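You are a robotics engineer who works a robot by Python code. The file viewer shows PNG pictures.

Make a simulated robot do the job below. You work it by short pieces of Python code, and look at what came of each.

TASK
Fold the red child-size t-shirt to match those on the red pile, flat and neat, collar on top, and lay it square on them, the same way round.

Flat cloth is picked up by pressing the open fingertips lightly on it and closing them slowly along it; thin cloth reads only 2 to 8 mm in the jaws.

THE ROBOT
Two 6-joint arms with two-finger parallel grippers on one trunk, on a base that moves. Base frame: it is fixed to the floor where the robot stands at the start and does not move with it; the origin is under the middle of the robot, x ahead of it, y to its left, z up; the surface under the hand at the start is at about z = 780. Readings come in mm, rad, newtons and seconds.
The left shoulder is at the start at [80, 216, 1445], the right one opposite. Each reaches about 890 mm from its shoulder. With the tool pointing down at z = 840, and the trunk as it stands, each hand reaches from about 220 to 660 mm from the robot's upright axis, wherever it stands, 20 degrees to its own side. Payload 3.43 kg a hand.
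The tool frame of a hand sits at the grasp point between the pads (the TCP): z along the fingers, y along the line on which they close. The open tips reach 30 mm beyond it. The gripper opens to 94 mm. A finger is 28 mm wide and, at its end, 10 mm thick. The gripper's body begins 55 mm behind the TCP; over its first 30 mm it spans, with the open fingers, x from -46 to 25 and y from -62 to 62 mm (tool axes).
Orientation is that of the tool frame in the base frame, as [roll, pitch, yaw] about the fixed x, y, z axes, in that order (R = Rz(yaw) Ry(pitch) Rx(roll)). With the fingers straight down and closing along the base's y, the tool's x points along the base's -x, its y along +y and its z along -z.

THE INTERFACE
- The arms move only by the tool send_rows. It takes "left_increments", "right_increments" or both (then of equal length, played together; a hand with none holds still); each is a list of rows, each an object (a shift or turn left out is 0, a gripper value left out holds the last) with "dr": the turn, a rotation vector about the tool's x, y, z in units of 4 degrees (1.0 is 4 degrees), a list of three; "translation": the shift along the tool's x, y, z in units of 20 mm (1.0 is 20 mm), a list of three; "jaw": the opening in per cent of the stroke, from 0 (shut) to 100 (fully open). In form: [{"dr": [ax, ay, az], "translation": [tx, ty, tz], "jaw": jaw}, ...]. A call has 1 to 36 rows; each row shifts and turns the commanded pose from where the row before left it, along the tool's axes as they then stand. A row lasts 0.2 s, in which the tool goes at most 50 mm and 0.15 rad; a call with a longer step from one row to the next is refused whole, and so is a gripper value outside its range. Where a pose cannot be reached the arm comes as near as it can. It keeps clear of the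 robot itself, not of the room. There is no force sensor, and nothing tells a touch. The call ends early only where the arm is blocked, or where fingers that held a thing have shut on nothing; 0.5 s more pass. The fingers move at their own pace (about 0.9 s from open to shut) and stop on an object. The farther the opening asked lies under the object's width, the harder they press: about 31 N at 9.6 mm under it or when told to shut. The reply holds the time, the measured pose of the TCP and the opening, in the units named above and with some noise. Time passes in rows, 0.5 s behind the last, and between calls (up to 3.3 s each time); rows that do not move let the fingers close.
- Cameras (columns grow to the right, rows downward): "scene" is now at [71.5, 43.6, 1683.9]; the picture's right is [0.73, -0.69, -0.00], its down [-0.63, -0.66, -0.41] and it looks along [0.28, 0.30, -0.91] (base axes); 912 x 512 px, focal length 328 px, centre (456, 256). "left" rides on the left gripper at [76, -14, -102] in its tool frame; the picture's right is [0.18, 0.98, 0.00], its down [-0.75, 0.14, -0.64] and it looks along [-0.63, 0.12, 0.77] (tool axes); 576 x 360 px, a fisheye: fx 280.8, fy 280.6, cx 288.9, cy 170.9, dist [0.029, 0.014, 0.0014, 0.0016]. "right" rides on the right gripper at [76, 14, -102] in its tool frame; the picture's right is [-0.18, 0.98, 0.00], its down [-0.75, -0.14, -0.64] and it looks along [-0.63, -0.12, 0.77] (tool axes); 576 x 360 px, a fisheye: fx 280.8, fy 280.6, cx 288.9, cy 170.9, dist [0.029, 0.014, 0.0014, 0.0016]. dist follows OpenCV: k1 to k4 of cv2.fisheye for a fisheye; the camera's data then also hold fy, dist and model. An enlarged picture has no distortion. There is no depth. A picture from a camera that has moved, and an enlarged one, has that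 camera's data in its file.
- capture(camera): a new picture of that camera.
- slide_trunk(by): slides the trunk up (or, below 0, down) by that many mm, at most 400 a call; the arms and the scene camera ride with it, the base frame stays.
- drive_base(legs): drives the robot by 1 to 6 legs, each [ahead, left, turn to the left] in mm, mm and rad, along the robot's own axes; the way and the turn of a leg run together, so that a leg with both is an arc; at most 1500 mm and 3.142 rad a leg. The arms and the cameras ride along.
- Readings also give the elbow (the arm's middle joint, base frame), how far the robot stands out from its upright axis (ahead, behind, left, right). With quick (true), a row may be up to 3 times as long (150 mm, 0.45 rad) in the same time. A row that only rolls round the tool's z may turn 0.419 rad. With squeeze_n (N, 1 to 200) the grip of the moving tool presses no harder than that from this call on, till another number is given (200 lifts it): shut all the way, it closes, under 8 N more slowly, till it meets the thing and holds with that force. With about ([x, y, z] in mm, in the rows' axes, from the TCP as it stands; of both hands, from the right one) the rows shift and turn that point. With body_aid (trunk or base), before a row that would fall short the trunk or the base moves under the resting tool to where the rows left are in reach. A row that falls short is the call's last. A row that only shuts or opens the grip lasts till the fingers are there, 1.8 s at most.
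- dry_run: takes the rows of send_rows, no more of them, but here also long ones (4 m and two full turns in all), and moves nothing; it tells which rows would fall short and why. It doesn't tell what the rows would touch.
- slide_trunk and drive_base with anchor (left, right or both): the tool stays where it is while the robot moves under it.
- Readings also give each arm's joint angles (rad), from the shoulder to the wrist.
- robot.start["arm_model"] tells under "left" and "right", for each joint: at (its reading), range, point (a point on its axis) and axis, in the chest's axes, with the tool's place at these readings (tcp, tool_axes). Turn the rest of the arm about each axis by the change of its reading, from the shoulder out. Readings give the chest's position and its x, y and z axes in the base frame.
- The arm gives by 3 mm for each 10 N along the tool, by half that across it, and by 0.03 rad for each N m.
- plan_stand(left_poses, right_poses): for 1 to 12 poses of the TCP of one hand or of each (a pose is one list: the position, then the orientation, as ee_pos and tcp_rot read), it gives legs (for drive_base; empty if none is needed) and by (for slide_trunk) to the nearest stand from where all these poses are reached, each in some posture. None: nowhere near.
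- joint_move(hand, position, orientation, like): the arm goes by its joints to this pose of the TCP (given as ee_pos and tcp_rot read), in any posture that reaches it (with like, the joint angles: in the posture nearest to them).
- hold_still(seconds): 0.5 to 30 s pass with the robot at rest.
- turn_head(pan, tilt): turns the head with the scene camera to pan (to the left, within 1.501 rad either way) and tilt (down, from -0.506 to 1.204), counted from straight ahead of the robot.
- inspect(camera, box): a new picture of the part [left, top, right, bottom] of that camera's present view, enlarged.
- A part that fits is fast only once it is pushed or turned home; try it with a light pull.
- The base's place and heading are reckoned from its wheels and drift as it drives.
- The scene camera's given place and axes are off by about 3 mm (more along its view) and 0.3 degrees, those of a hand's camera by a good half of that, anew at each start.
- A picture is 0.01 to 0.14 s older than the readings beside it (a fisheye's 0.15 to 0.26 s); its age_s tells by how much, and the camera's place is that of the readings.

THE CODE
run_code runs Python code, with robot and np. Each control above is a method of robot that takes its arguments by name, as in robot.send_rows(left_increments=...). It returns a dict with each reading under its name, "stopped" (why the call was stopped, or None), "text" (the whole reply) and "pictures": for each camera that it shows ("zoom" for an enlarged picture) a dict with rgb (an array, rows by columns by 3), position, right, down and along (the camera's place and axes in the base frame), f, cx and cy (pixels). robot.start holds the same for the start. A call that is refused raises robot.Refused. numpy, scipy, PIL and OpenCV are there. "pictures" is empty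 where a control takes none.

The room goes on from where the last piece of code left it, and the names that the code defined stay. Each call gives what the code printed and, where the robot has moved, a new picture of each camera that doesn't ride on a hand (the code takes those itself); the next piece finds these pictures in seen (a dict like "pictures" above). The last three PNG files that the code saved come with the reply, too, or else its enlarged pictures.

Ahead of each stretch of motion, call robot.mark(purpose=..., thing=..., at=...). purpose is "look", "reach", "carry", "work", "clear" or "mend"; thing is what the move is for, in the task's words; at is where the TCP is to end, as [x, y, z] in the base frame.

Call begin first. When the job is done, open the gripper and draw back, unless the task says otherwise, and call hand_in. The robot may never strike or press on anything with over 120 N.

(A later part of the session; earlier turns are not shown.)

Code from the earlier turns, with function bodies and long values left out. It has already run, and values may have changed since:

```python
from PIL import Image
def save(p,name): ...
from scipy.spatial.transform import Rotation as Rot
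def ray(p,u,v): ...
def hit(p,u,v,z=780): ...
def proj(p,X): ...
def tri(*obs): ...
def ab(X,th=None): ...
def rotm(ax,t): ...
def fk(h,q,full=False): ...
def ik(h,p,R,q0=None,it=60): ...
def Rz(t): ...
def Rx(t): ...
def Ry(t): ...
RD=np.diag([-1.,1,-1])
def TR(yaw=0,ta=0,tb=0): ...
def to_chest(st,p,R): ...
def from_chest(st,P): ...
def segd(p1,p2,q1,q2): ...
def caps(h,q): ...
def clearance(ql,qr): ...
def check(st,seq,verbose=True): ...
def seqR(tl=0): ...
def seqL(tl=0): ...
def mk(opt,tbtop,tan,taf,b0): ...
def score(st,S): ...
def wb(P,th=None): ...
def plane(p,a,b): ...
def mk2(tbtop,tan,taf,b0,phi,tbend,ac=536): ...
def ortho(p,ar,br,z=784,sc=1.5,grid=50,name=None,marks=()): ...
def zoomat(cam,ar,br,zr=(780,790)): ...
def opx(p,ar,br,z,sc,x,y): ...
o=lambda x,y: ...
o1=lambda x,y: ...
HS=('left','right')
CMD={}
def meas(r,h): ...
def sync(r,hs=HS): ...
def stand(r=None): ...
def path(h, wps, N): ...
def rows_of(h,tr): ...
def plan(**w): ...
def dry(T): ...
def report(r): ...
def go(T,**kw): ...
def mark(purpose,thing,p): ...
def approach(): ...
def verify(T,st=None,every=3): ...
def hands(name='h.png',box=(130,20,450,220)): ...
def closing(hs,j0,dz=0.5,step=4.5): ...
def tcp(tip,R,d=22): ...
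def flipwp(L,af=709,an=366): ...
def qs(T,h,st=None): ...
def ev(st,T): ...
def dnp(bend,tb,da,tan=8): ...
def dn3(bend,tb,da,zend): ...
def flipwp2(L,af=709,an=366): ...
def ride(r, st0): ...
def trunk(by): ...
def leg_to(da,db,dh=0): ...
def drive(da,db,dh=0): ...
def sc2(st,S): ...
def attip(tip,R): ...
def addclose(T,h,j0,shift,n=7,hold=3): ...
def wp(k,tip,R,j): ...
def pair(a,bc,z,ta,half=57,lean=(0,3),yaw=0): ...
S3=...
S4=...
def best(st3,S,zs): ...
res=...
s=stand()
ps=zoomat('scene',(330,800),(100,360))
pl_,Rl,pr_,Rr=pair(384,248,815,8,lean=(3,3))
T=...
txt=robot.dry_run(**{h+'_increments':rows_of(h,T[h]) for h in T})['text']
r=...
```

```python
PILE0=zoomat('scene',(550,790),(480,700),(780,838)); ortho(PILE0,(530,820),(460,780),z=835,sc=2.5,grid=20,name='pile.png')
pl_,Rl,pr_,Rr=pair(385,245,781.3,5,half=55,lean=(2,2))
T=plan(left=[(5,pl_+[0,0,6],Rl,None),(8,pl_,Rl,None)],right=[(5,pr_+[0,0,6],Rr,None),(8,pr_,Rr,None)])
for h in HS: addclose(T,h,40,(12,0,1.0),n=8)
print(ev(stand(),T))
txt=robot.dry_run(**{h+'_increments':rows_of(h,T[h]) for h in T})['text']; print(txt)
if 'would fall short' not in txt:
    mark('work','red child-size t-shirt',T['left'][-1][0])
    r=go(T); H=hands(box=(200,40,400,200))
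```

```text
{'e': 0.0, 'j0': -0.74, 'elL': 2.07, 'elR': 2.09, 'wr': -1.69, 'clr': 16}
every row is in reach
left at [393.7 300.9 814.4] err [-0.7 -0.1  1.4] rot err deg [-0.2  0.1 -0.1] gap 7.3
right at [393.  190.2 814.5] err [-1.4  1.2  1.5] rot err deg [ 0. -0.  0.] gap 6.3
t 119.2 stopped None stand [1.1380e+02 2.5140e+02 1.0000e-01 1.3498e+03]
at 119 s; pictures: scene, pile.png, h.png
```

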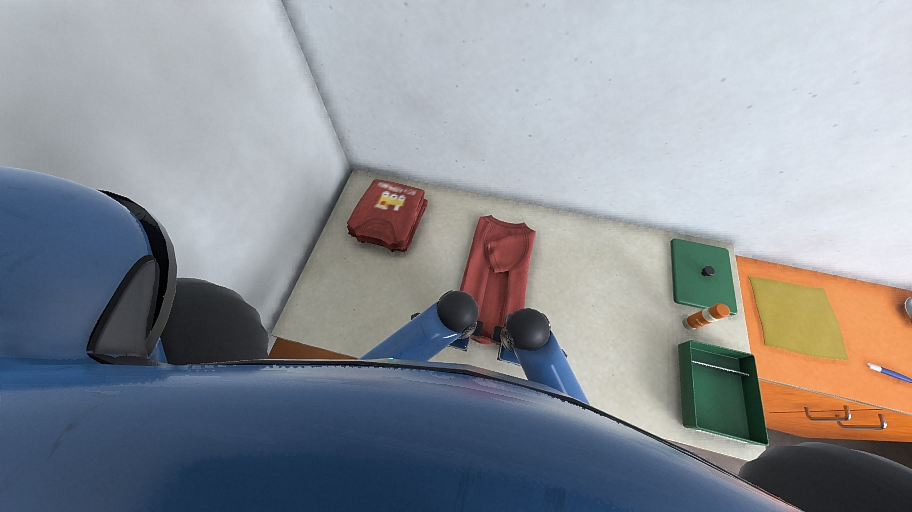

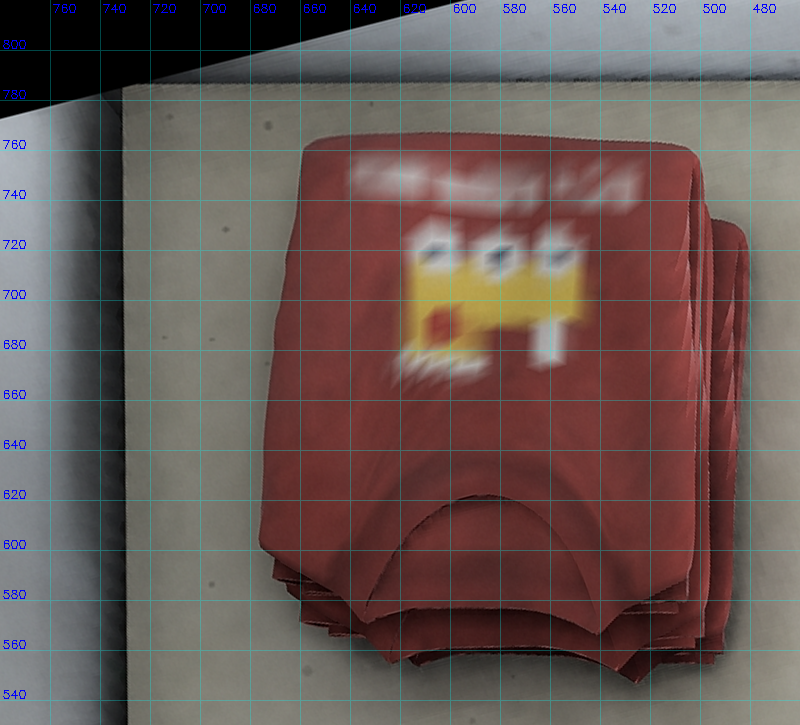

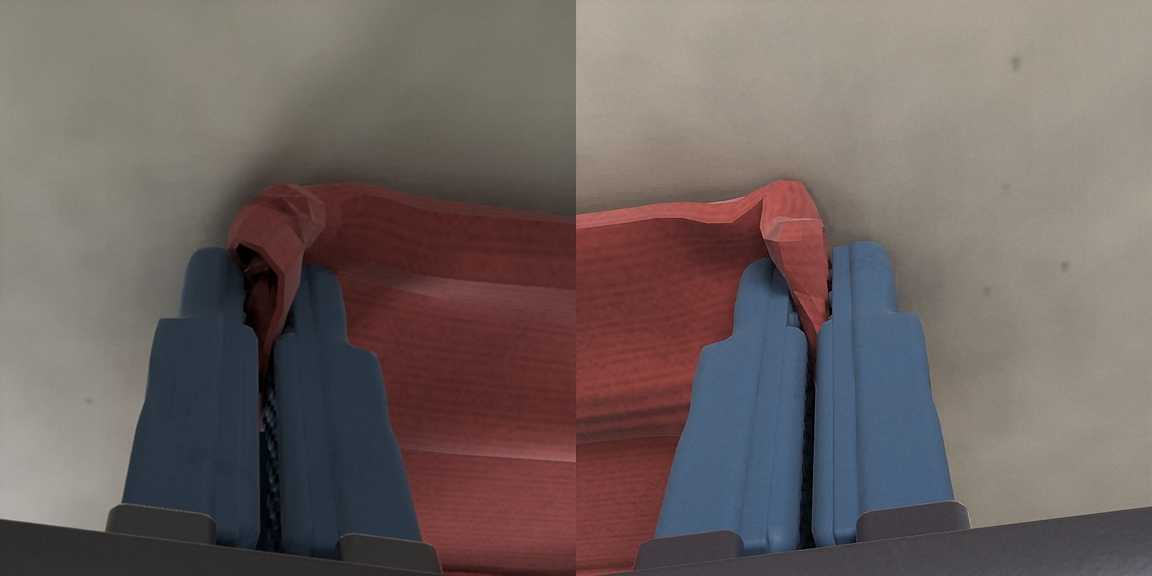

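```python
g1=zoomat('scene',(365,440),(180,310),(780,820)); save(g1,'g1.png')
ims=[robot.inspect(camera='left',box=[262,85,322,145])['pictures']['zoom'],robot.inspect(camera='right',box=[250,85,310,145])['pictures']['zoom']]
Image.fromarray(np.hstack([i['rgb'] for i in ims])).save('h.png')
ps=zoomat('scene',(330,800),(100,360)); ortho(ps,(330,850),(60,420),z=786,sc=1.8,grid=20,name='o1.png')
```

```text
at 119 s; pictures: g1.png, h.png, o1.png
```

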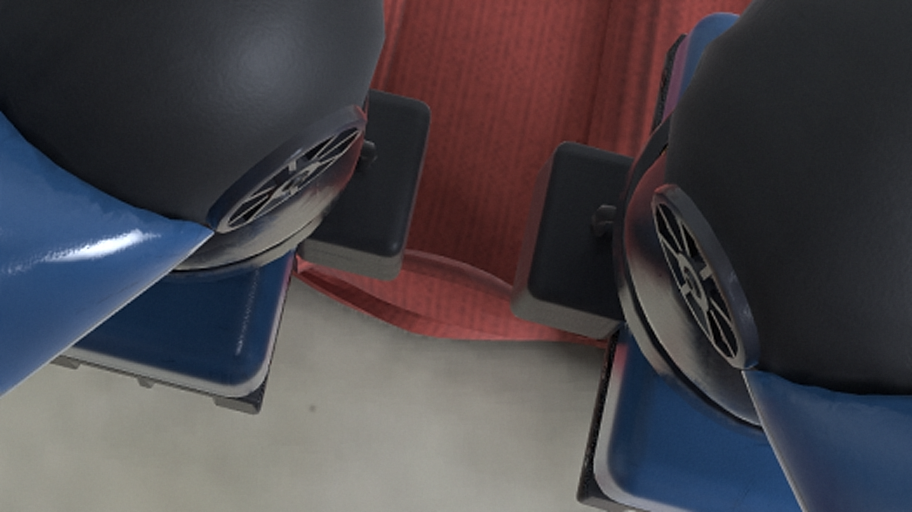

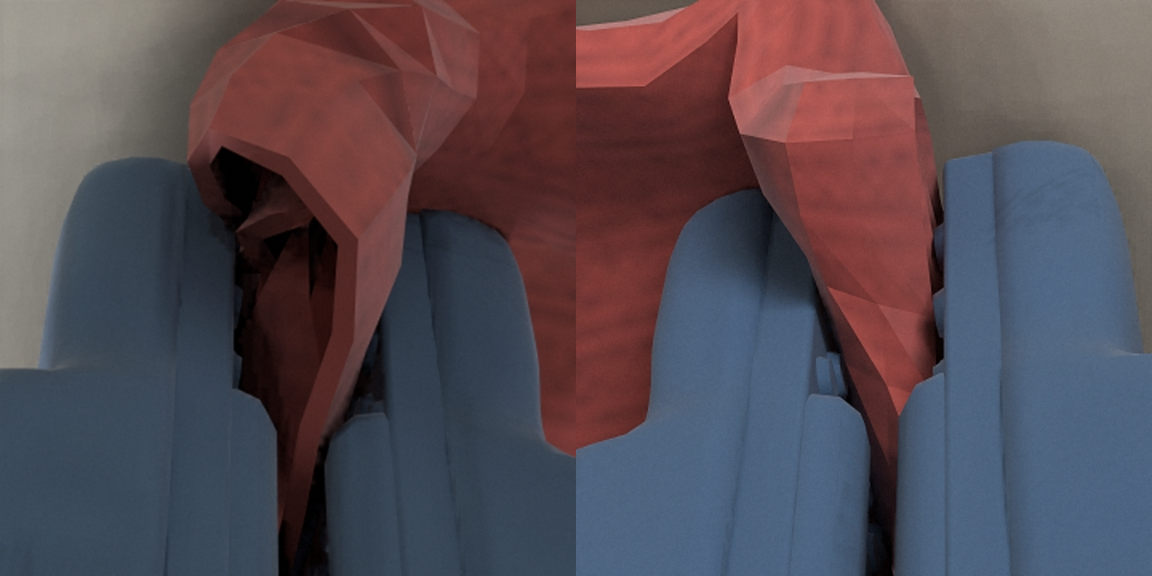

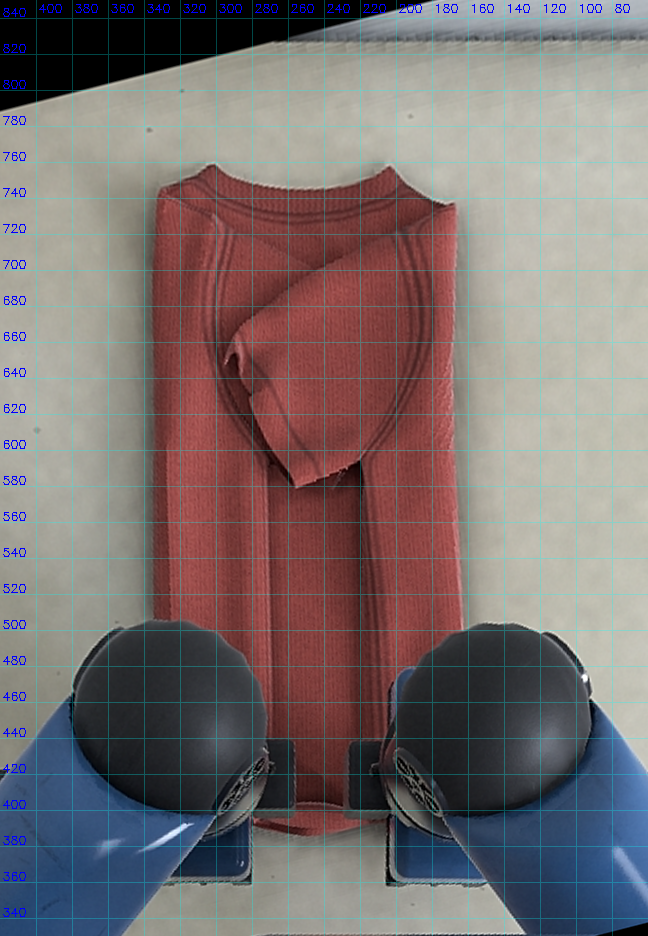

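```python
def pairwp(L,half=55.5,lean=(2,2),jaw=0):
    W={'left':[],'right':[]}
    for x in L:
        k,a,bc,z,ta=x[:5]; yaw=x[5] if len(x)>5 else 0
        pl_,Rl,pr_,Rr=pair(a,bc,z,ta,half=half,lean=lean,yaw=yaw)
        W['left'].append((k,pl_,Rl,jaw)); W['right'].append((k,pr_,Rr,jaw))
    return W
T=plan(**pairwp([(4,395,245,818,10),(8,401,245,858,19),(12,441,246,903,27),(17,530,247,928,27),(22,618,248,902,16),(26,662,249,856,3),(30,674,249,825,-6)]))
print(ev(stand(),T))
txt=robot.dry_run(**{h+'_increments':rows_of(h,T[h]) for h in T})['text']; print(txt)
if 'would fall short' not in txt:
    mark('work','red child-size t-shirt',T['left'][-1][0])
    r=go(T); H=hands(box=(60,0,520,220))
    ps=zoomat('scene',(480,800),(100,360)); ortho(ps,(480,850),(80,420),z=795,sc=2.2,grid=20,name='o1.png')
```

```text
{'e': 0.0, 'j0': -0.86, 'elL': 1.2, 'elR': 1.21, 'wr': -1.84, 'clr': 16}
every row is in reach
left at [677.2 305.9 855.4] err [0.  0.3 0.6] rot err deg [-0.1 -0.1 -0. ] gap 6.6
right at [676.6 193.5 855.4] err [-0.5  1.   0.6] rot err deg [-0.2 -0.1  0. ] gap 5.9
t 125.7 stopped None stand [1.1460e+02 2.5130e+02 1.0000e-01 1.3499e+03]
at 126 s; pictures: scene, h.png, o1.png
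```

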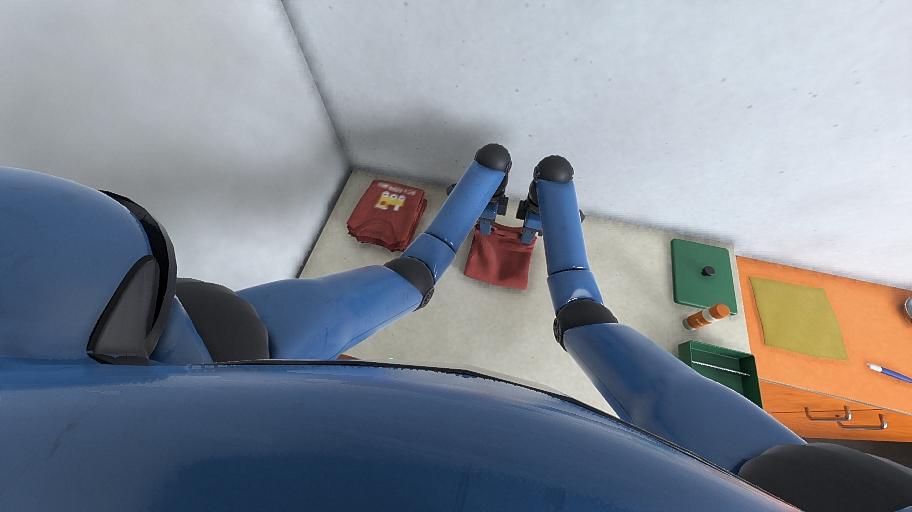

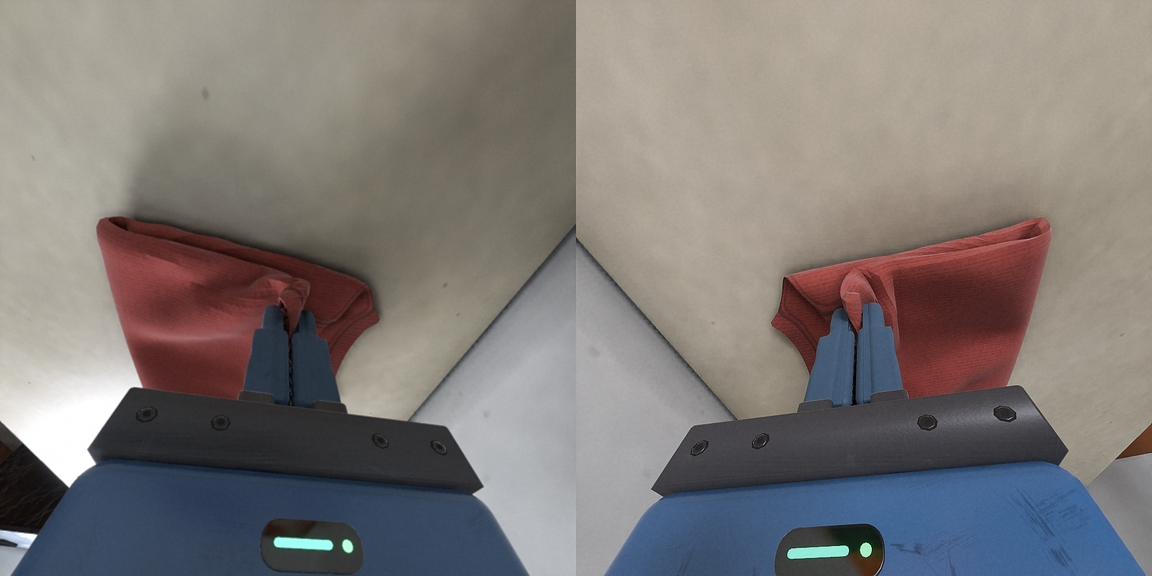

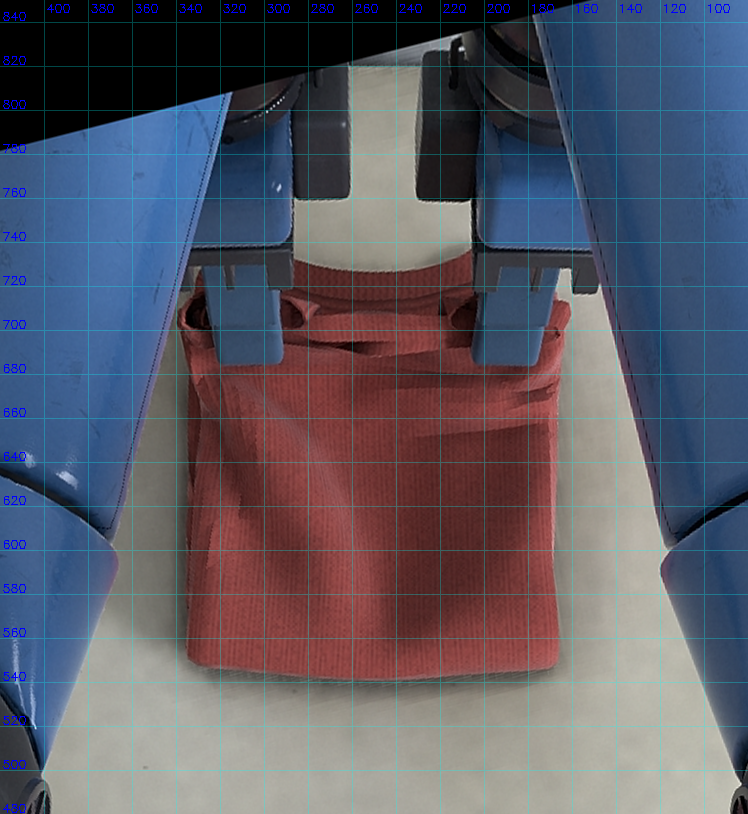

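```python
print('collar tips',ab(hit(H[0],379,321,783)).round(),ab(hit(H[1],195,322,783)).round())
print('shoulder corners',ab(hit(H[0],368,287,790)).round(),ab(hit(H[1],209,278,790)).round())
print('fold',ab(hit(H[0],97,230,800)).round(),ab(hit(H[1],475,228,800)).round())
ims=[zoomat('left',(620,760),(280,345),(780,850)),zoomat('right',(620,760),(155,220),(780,850))]
Image.fromarray(np.hstack([i['rgb'] for i in ims])).save('h.png')
g1=zoomat('scene',(540,760),(160,340),(780,850)); save(g1,'g1.png')
```

```text
collar tips [745. 302. 783.] [742. 198. 783.]
shoulder corners [724. 328. 790.] [717. 166. 790.]
fold [547. 329. 800.] [546. 169. 800.]
at 126 s; pictures: h.png, g1.png
```

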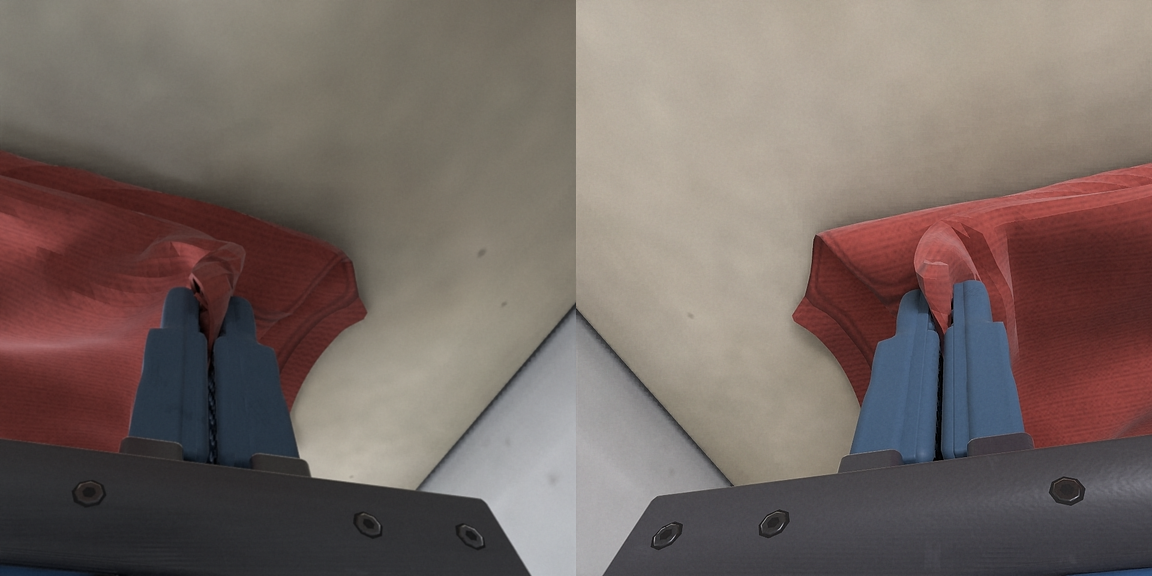

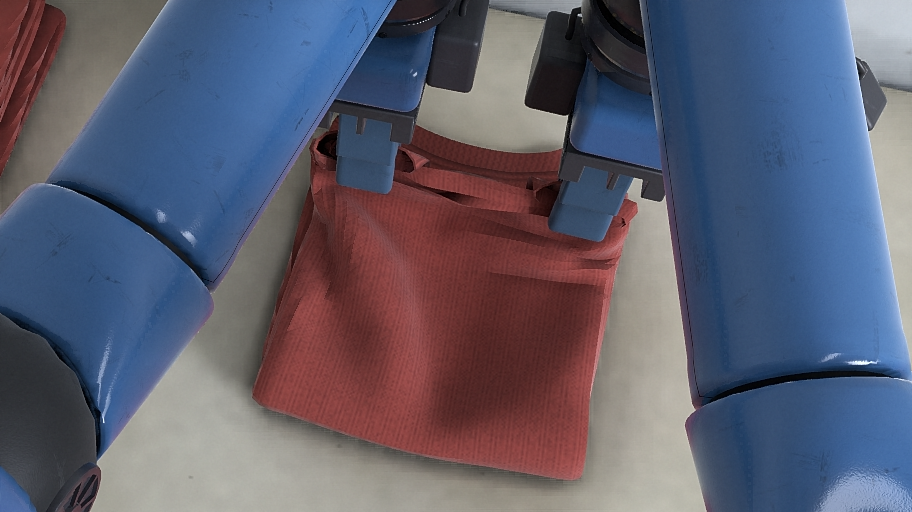

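```python
def pairwp2(L,lean=(2,2)):
    W={'left':[],'right':[]}
    for x in L:
        k,a,bc,z,ta,half,jaw=x[:7]; yaw=x[7] if len(x)>7 else 0
        pl_,Rl,pr_,Rr=pair(a,bc,z,ta,half=half,lean=lean,yaw=yaw)
        W['left'].append((k,pl_,Rl,jaw)); W['right'].append((k,pr_,Rr,jaw))
    return W
T=plan(**pairwp2([(3,682,248.5,814,-13,55.5,0),(5,685,248,809,-17,55.5,0),(7,686,248,811,-17,55.5,24),(9,690,248,816,-17,55.5,36),(14,706,248,850,-14,57,50),(18,720,248,846,-11,62,58)]))
for h in HS: T[h][5][2]=14.
print(ev(stand(),T))
txt=robot.dry_run(**{h+'_increments':rows_of(h,T[h]) for h in T})['text']; print(txt)
if 'would fall short' not in txt:
    mark('work','red child-size t-shirt',attip((685,304,809),TR(-90,-17,-2)))
    r=go(T)
    ims=[zoomat('left',(620,760),(260,345),(780,820)),zoomat('right',(620,760),(155,240),(780,820))]
    Image.fromarray(np.hstack([i['rgb'] for i in ims])).save('h.png')
    ps=zoomat('scene',(520,780),(140,360)); ortho(ps,(510,790),(130,370),z=797,sc=3,grid=20,name='o1.png')
```

```text
{'e': 0.0, 'j0': -0.28, 'elL': 0.73, 'elR': 0.75, 'wr': -1.83, 'clr': 17}
every row is in reach
left at [726.3 311.4 876.2] err [0.6 0.4 0.8] rot err deg [-0.  -0.  -0.2] gap 57.7
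right at [725.8 186.  875.5] err [0.1 1.  0.1] rot err deg [-0.3  0.1  0.2] gap 58.1
t 130.2 stopped None stand [1.1460e+02 2.5130e+02 1.0000e-01 1.3499e+03]
at 130 s; pictures: scene, h.png, o1.png
```

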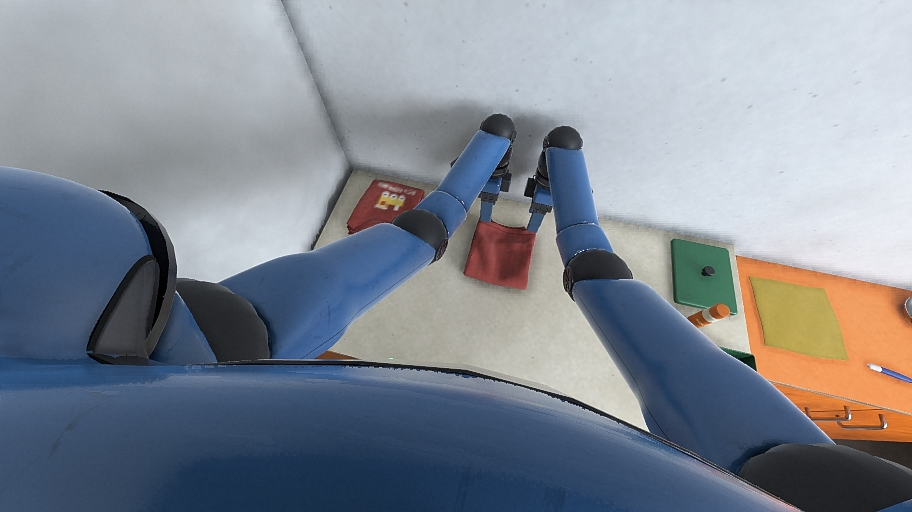

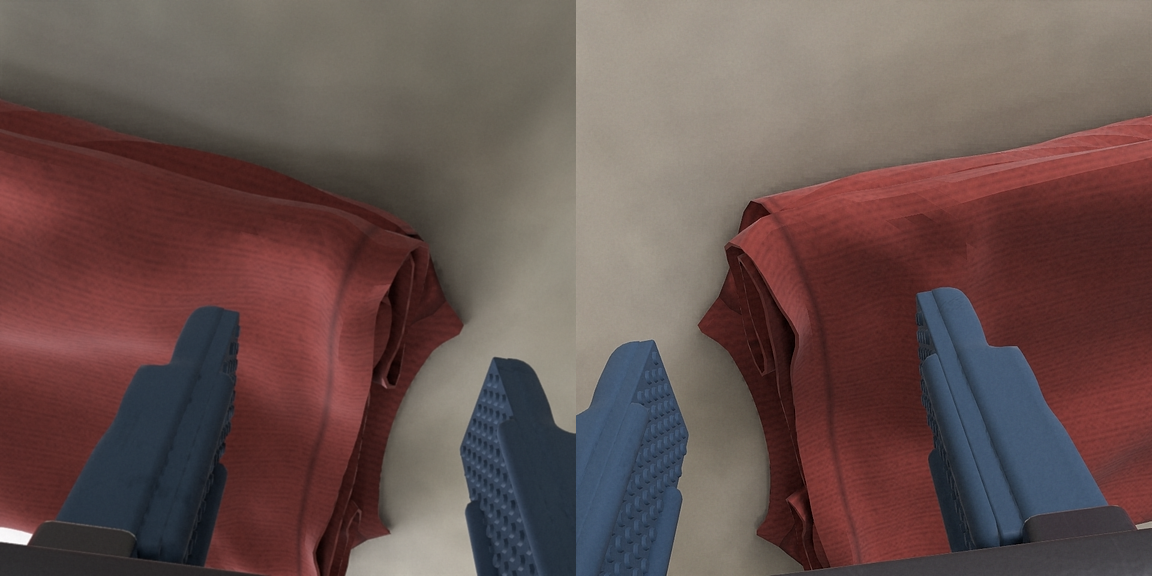

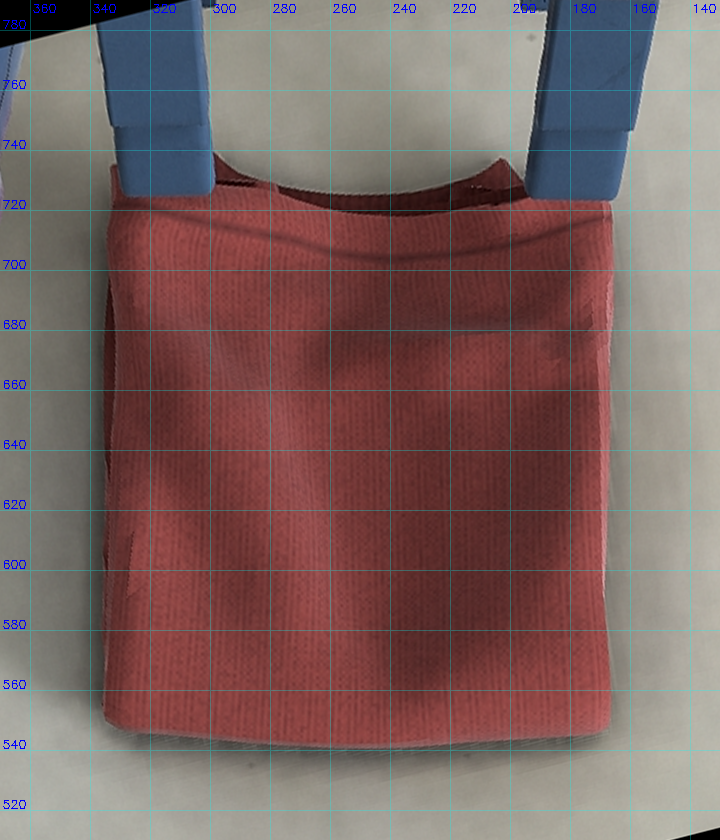

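```python
o=lambda x,y: opx(ps,(510,790),(130,370),797,3,x,y)
for n,obs in dict(hemL=[(ims[0],421,242),(ps,*o(112,166))],hemR=[(ims[1],150,247),(ps,*o(612,203))],tipR=[(ims[1],121,326),(ims[0],389,532),(ps,*o(501,157))],tipL=[(ims[0],463,326),(ims[1],180,534)]).items():
    X,e=tri(*obs); print(n,ab(X).round(1),e)
print('shR',ab(hit(ims[1],175,201,792)).round())
def scoop(j,th,a_in=693,z_in=787.3):
    t=np.radians(th); return a_in+j/2*np.cos(t), z_in-j/2*np.sin(t)
seq=[(56,9),(51,9.7),(46,10.5),(41,11.4),(36,12.5),(31,13.7),(26,15),(21,16),(16,16),(12.5,16)]
a0,z0=scoop(*seq[0])
T=plan(**pairwp2([(6,a0,249.5,z0+9,-9,63,56),(10,a0,249.5,z0,-9,63,56)]))
for i,(j,th) in enumerate(seq[1:]+[(0,16)]*4):
    a_,z_=scoop(max(j,10),th); pl_,Rl,pr_,Rr=pair(a_,249.5,z_+0.1*i,-th,half=63,lean=(2,2))
    T['left'].append([pl_,Rl,j]); T['right'].append([pr_,Rr,j])
print(ev(stand(),T)); print(T['left'][9][0],T['left'][-1][0]); dry(T)
```

```text
hemL [726.9 332.7 807.5] [1.2, 1.2]
hemR [726.1 168.3 795.1] [3.5, 3.5]
tipR [743.9 200.8 782.5] [1.9, 2.3, 3.1]
tipL [745.8 301.4 780.3] [0.2, 0.2]
shR [718. 162. 792.]
{'e': 0.0, 'j0': -0.25, 'elL': 0.36, 'elR': 0.4, 'wr': -1.76, 'clr': 30}
[725.34830749 313.53409478 812.53243501] [706.07542915 313.50642648 815.94209686]
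every row is in reach
at 130 s; pictures: scene
```

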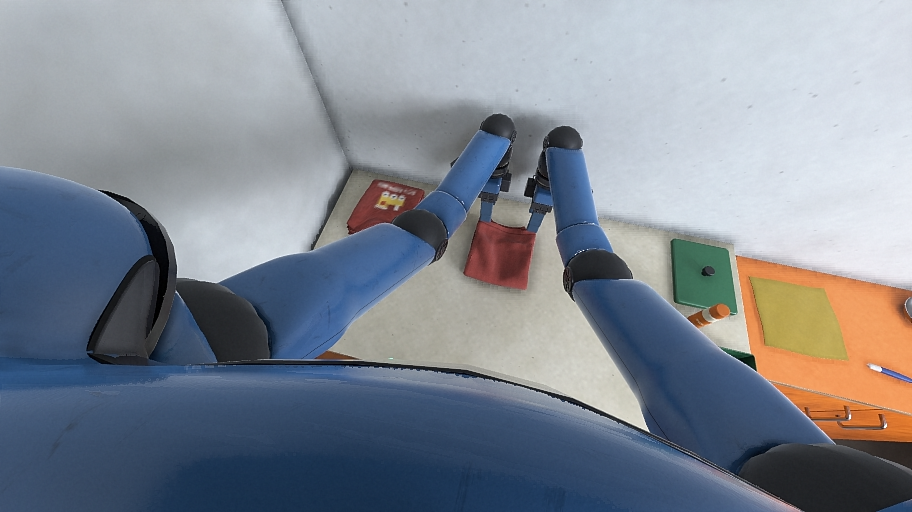

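```python
mark('reach','red child-size t-shirt',T['left'][-1][0])
TA={h:T[h][:10] for h in HS}; TB={h:T[h][10:] for h in HS}
r=go(TA); H=hands(box=(150,30,430,200))
```

```text
left at [725.4 313.6 815.7] err [0.1 0.  3.2] rot err deg [-0.1 -0.4  0.2] gap 57.4
right at [725.4 186.1 815.8] err [0.  0.6 3.3] rot err deg [ 0.1 -0.  -0.2] gap 54.9
t 132.4 stopped None stand [1.131e+02 2.513e+02 1.000e-01 1.350e+03]
at 132 s; pictures: scene, h.png
```

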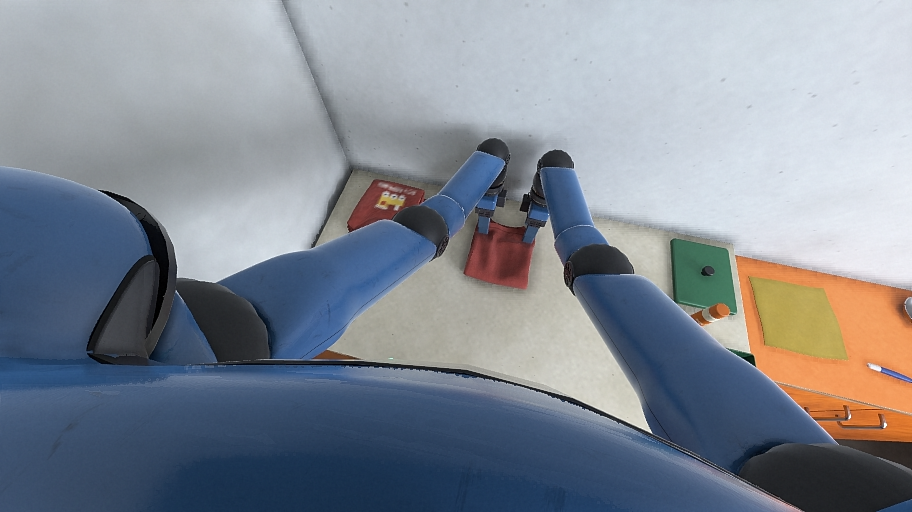

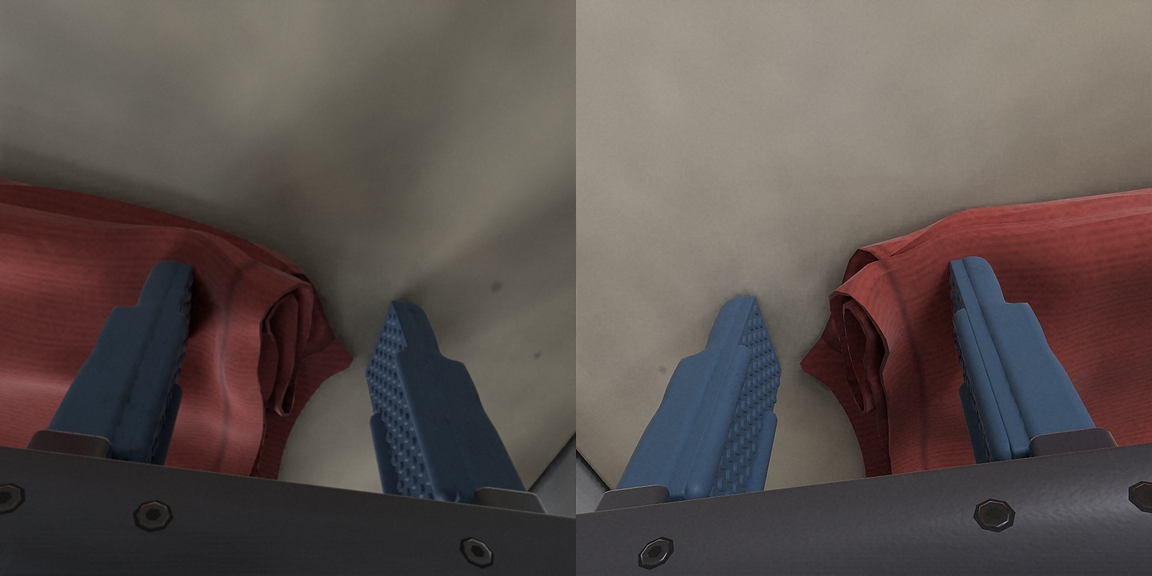

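```python
for h in HS:
    for i,x in enumerate(TB[h]): x[0]=x[0]+[0,0,min(0.8,0.3*i)]
mark('work','red child-size t-shirt',TB['left'][-1][0])
r=go(TB); H=hands(box=(200,40,400,200))
g1=zoomat('scene',(640,760),(160,340),(780,850)); save(g1,'g1.png')
```

```text
left at [706.7 313.8 818.4] err [0.7 0.3 1.7] rot err deg [-0.  -0.1  0.1] gap 8.0
right at [706.3 186.4 818.5] err [0.2 0.9 1.8] rot err deg [ 0.1 -0.2  0. ] gap 7.0
t 135.1 stopped None stand [1.1390e+02 2.5150e+02 1.0000e-01 1.3499e+03]
at 135 s; pictures: scene, h.png, g1.png
```

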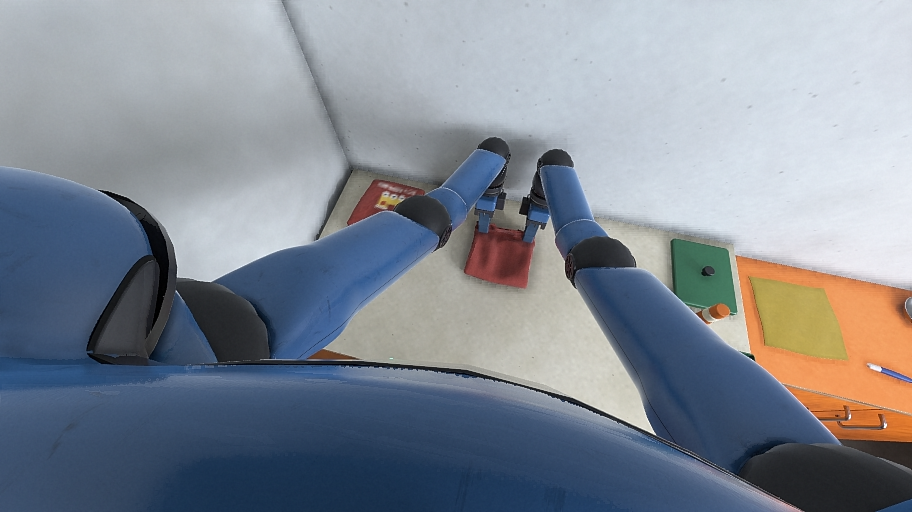

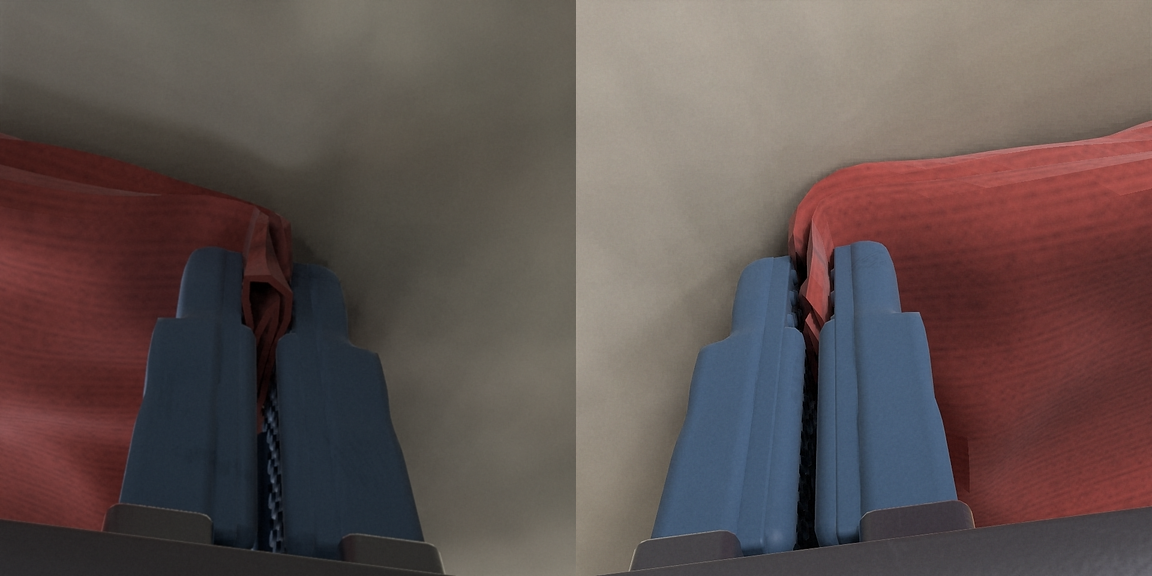

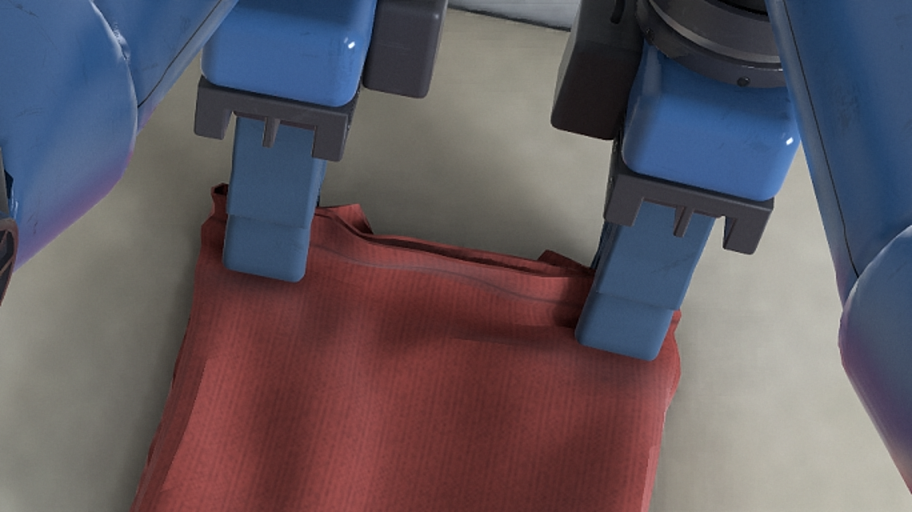

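```python
mark('carry','red child-size t-shirt',[570,588,875])
T=plan(**pairwp2([(5,693,249.5,820,-10,63,0),(10,676,249.5,868,2,63,0)]))
txt=robot.dry_run(**{h+'_increments':rows_of(h,T[h]) for h in T})['text']; print(txt)
if 'would fall short' not in txt:
    r=go(T); H=hands(box=(130,10,450,200))
```

```text
every row is in reach
left at [675.3 314.2 898.5] err [0.3 0.7 0.5] rot err deg [-0.   0.  -0.1] gap 7.3
right at [674.7 186.  898.4] err [-0.3  0.6  0.4] rot err deg [0.  0.1 0.1] gap 6.3
t 137.5 stopped None stand [1.1480e+02 2.5110e+02 1.0000e-01 1.3499e+03]
at 138 s; pictures: scene, h.png
```

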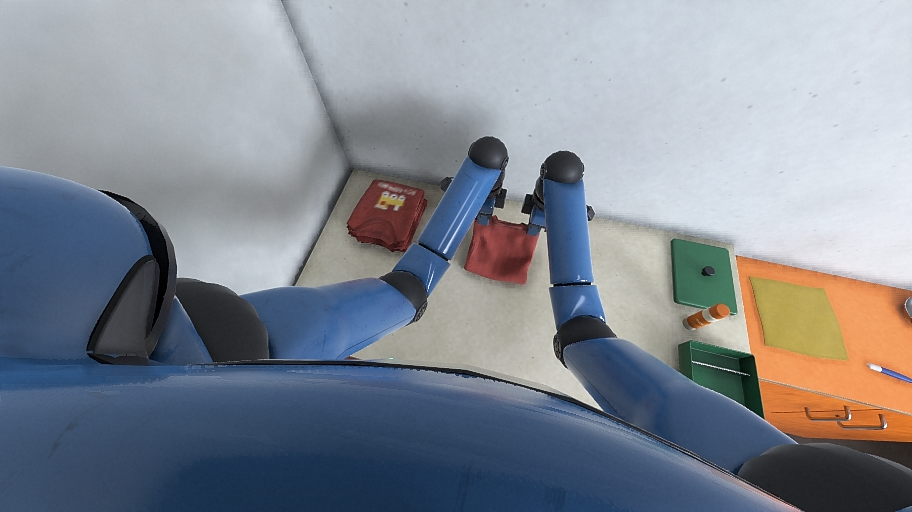

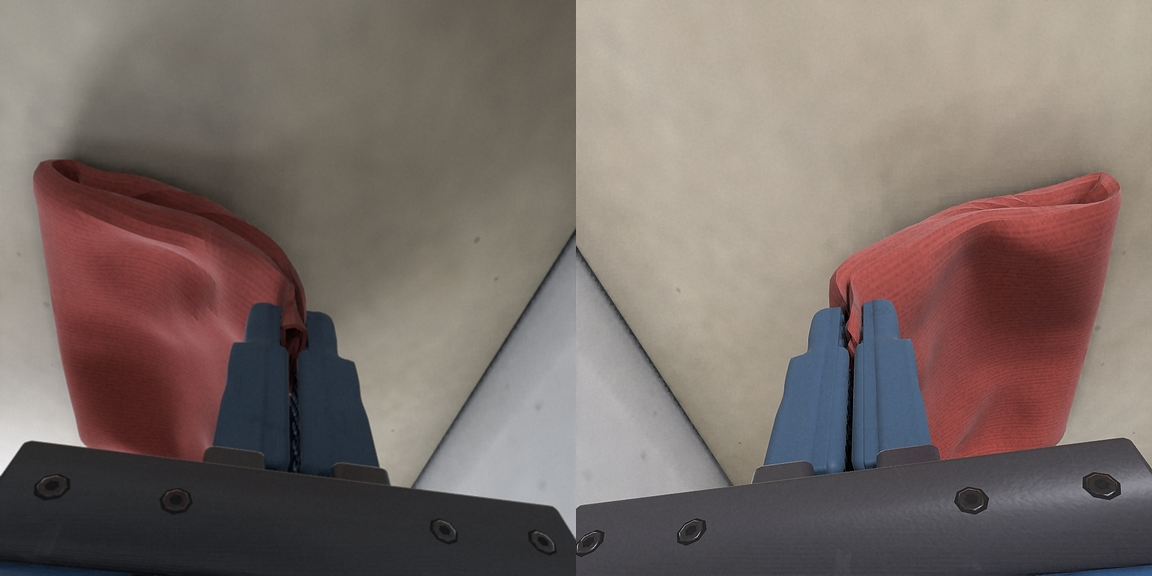

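```python
S4=[(n,)+pair(a,b_,z,ta,half=63,lean=(2,2),yaw=-2.7) for n,a,b_,z,ta in [('top',765,581,1030,48),('d0',750,581,990,50),('d1',710,583,950,52),('d2',650,586,900,55),('end',612,588,865,55),('out',565,590,900,55),('up',500,590,960,45)]]
print(sc2((92,385,17,1350),S4)); check((92,385,17,1350),S4)
T=plan(**pairwp2([(7,662,249.5,945,20,63,0),(13,672,249.5,1010,38,63,0),(18,690,249.5,1035,46,63,0)]))
print(ev(stand(),T))
txt=robot.dry_run(**{h+'_increments':rows_of(h,T[h]) for h in T})['text']; print(txt)
if 'would fall short' not in txt:
    r=go(T); H=hands(box=(60,0,520,220))
    g1=zoomat('scene',(640,760),(160,340),(850,1050)); save(g1,'g1.png')
```

```text
(0.04150859849069694, np.float64(21.76679806923474), np.float64(0.1945354035687239), np.float64(0.9790569328989617))
top L e0 m0.70 j4 ez1048 | R e0 m0.52 j4 ez1041 | clr 27
d0 L e0 m0.82 j4 ez1028 | R e0 m0.62 j4 ez1025 | clr 26
d1 L e0 m0.83 j2 ez1006 | R e0 m0.68 j4 ez1008 | clr 25
d2 L e0 m0.75 j2 ez988 | R e0 m0.74 j4 ez994 | clr 23
end L e0 m0.74 j2 ez986 | R e0 m0.74 j4 ez990 | clr 23
out L e0 m0.52 j2 ez988 | R e0 m0.58 j4 ez988 | clr 22
up L e0 m0.19 j2 ez990 | R e0 m0.23 j4 ez990 | clr 24
{'e': 0.0, 'j0': -0.42, 'elL': 1.5, 'elR': 1.5, 'wr': -1.87, 'clr': 28}
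every row is in reach
left at [ 669.   314.2 1056.4] err [0.6 1.  0.6] rot err deg [-0.  -0.1 -0.1] gap 7.3
right at [ 667.9  186.  1056.7] err [-0.5  0.2  0.9] rot err deg [ 0.  -0.1 -0.2] gap 5.9
t 141.5 stopped None stand [1.1470e+02 2.5130e+02 1.0000e-01 1.3498e+03]
at 143 s; pictures: scene, h.png, g1.png
```

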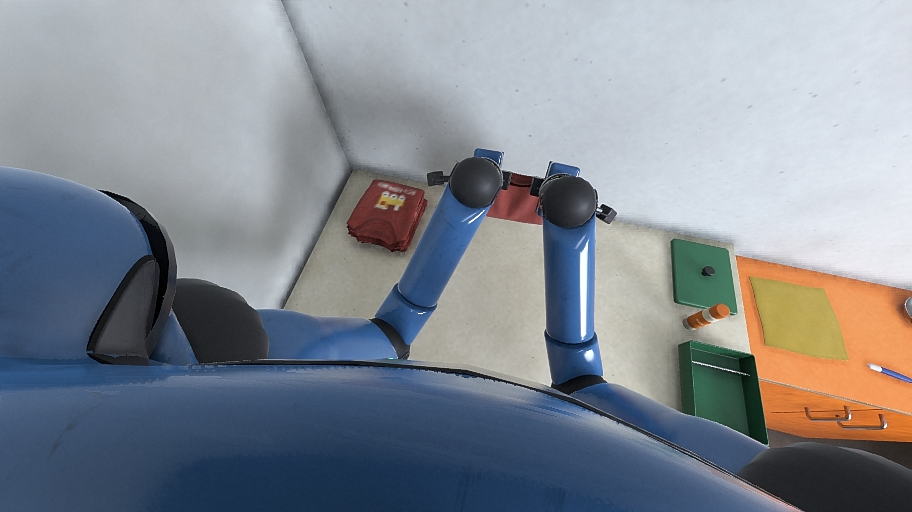

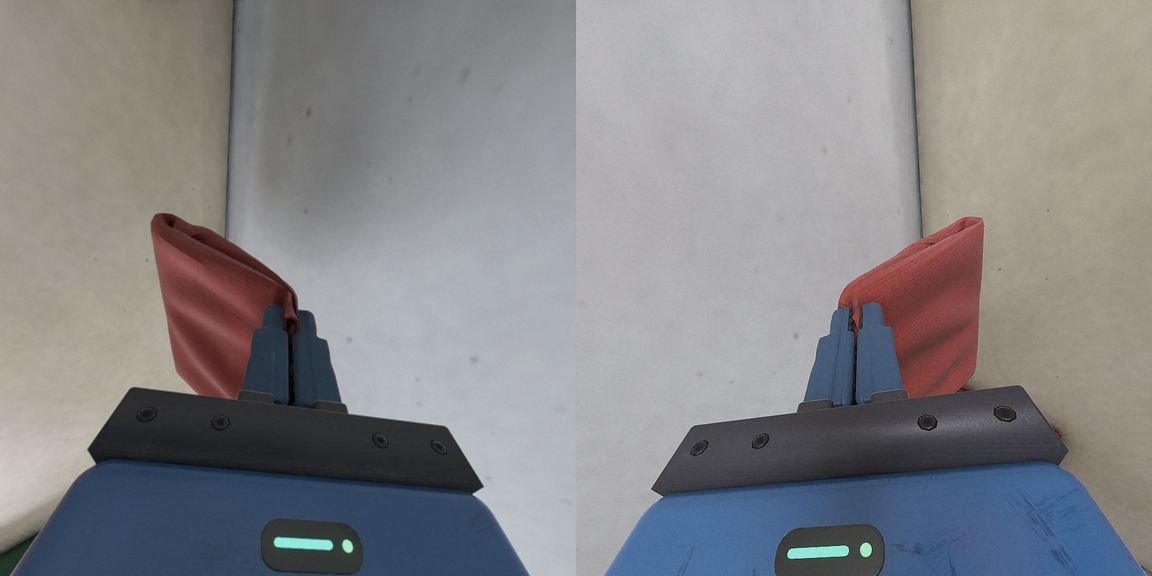

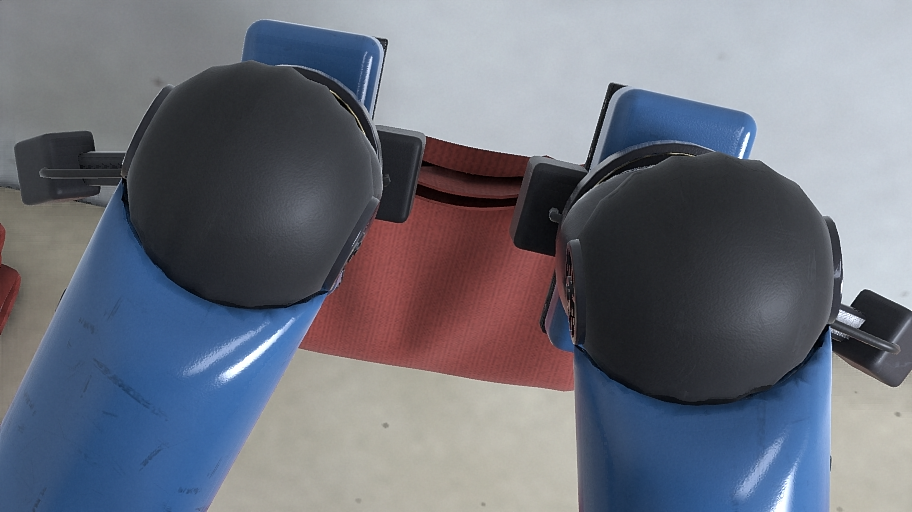

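```python
print('left cam outer edge',ab(hit(g1,14,150,1135)).round(),ab(hit(g1,25,200,1135)).round())
print('bottom corners',ab(tri((H[0],153,222),(H[1],967-576,388))[0]).round(),ab(tri((H[1],982-576,221),(H[0],178,372))[0]).round())
s=stand(); r=drive(88-s[0],392-s[1],18-s[2]); sync(r)
ps=zoomat('scene',(540,850),(460,790),(780,838)); ortho(ps,(530,850),(440,790),z=835,sc=2.4,grid=20,name='o1.png')
H=hands(box=(0,0,576,260))
```

```text
left cam outer edge [ 575.  415. 1135.] [ 553.  405. 1135.]
bottom corners [671. 338. 916.] [684. 166. 896.]
left at [ 595.   623.8 1056.3] err [0.2 0.8 0.4] rot err deg [-0.1 -0.1 -0.1] gap 7.3
right at [ 634.2  502.5 1056.5] err [-0.7  0.4  0.6] rot err deg [-0.1 -0.1 -0.2] gap 5.9
t 144.8 stopped None stand [  88.7  390.    18.4 1349.9]
at 145 s; pictures: scene, o1.png, h.png
```

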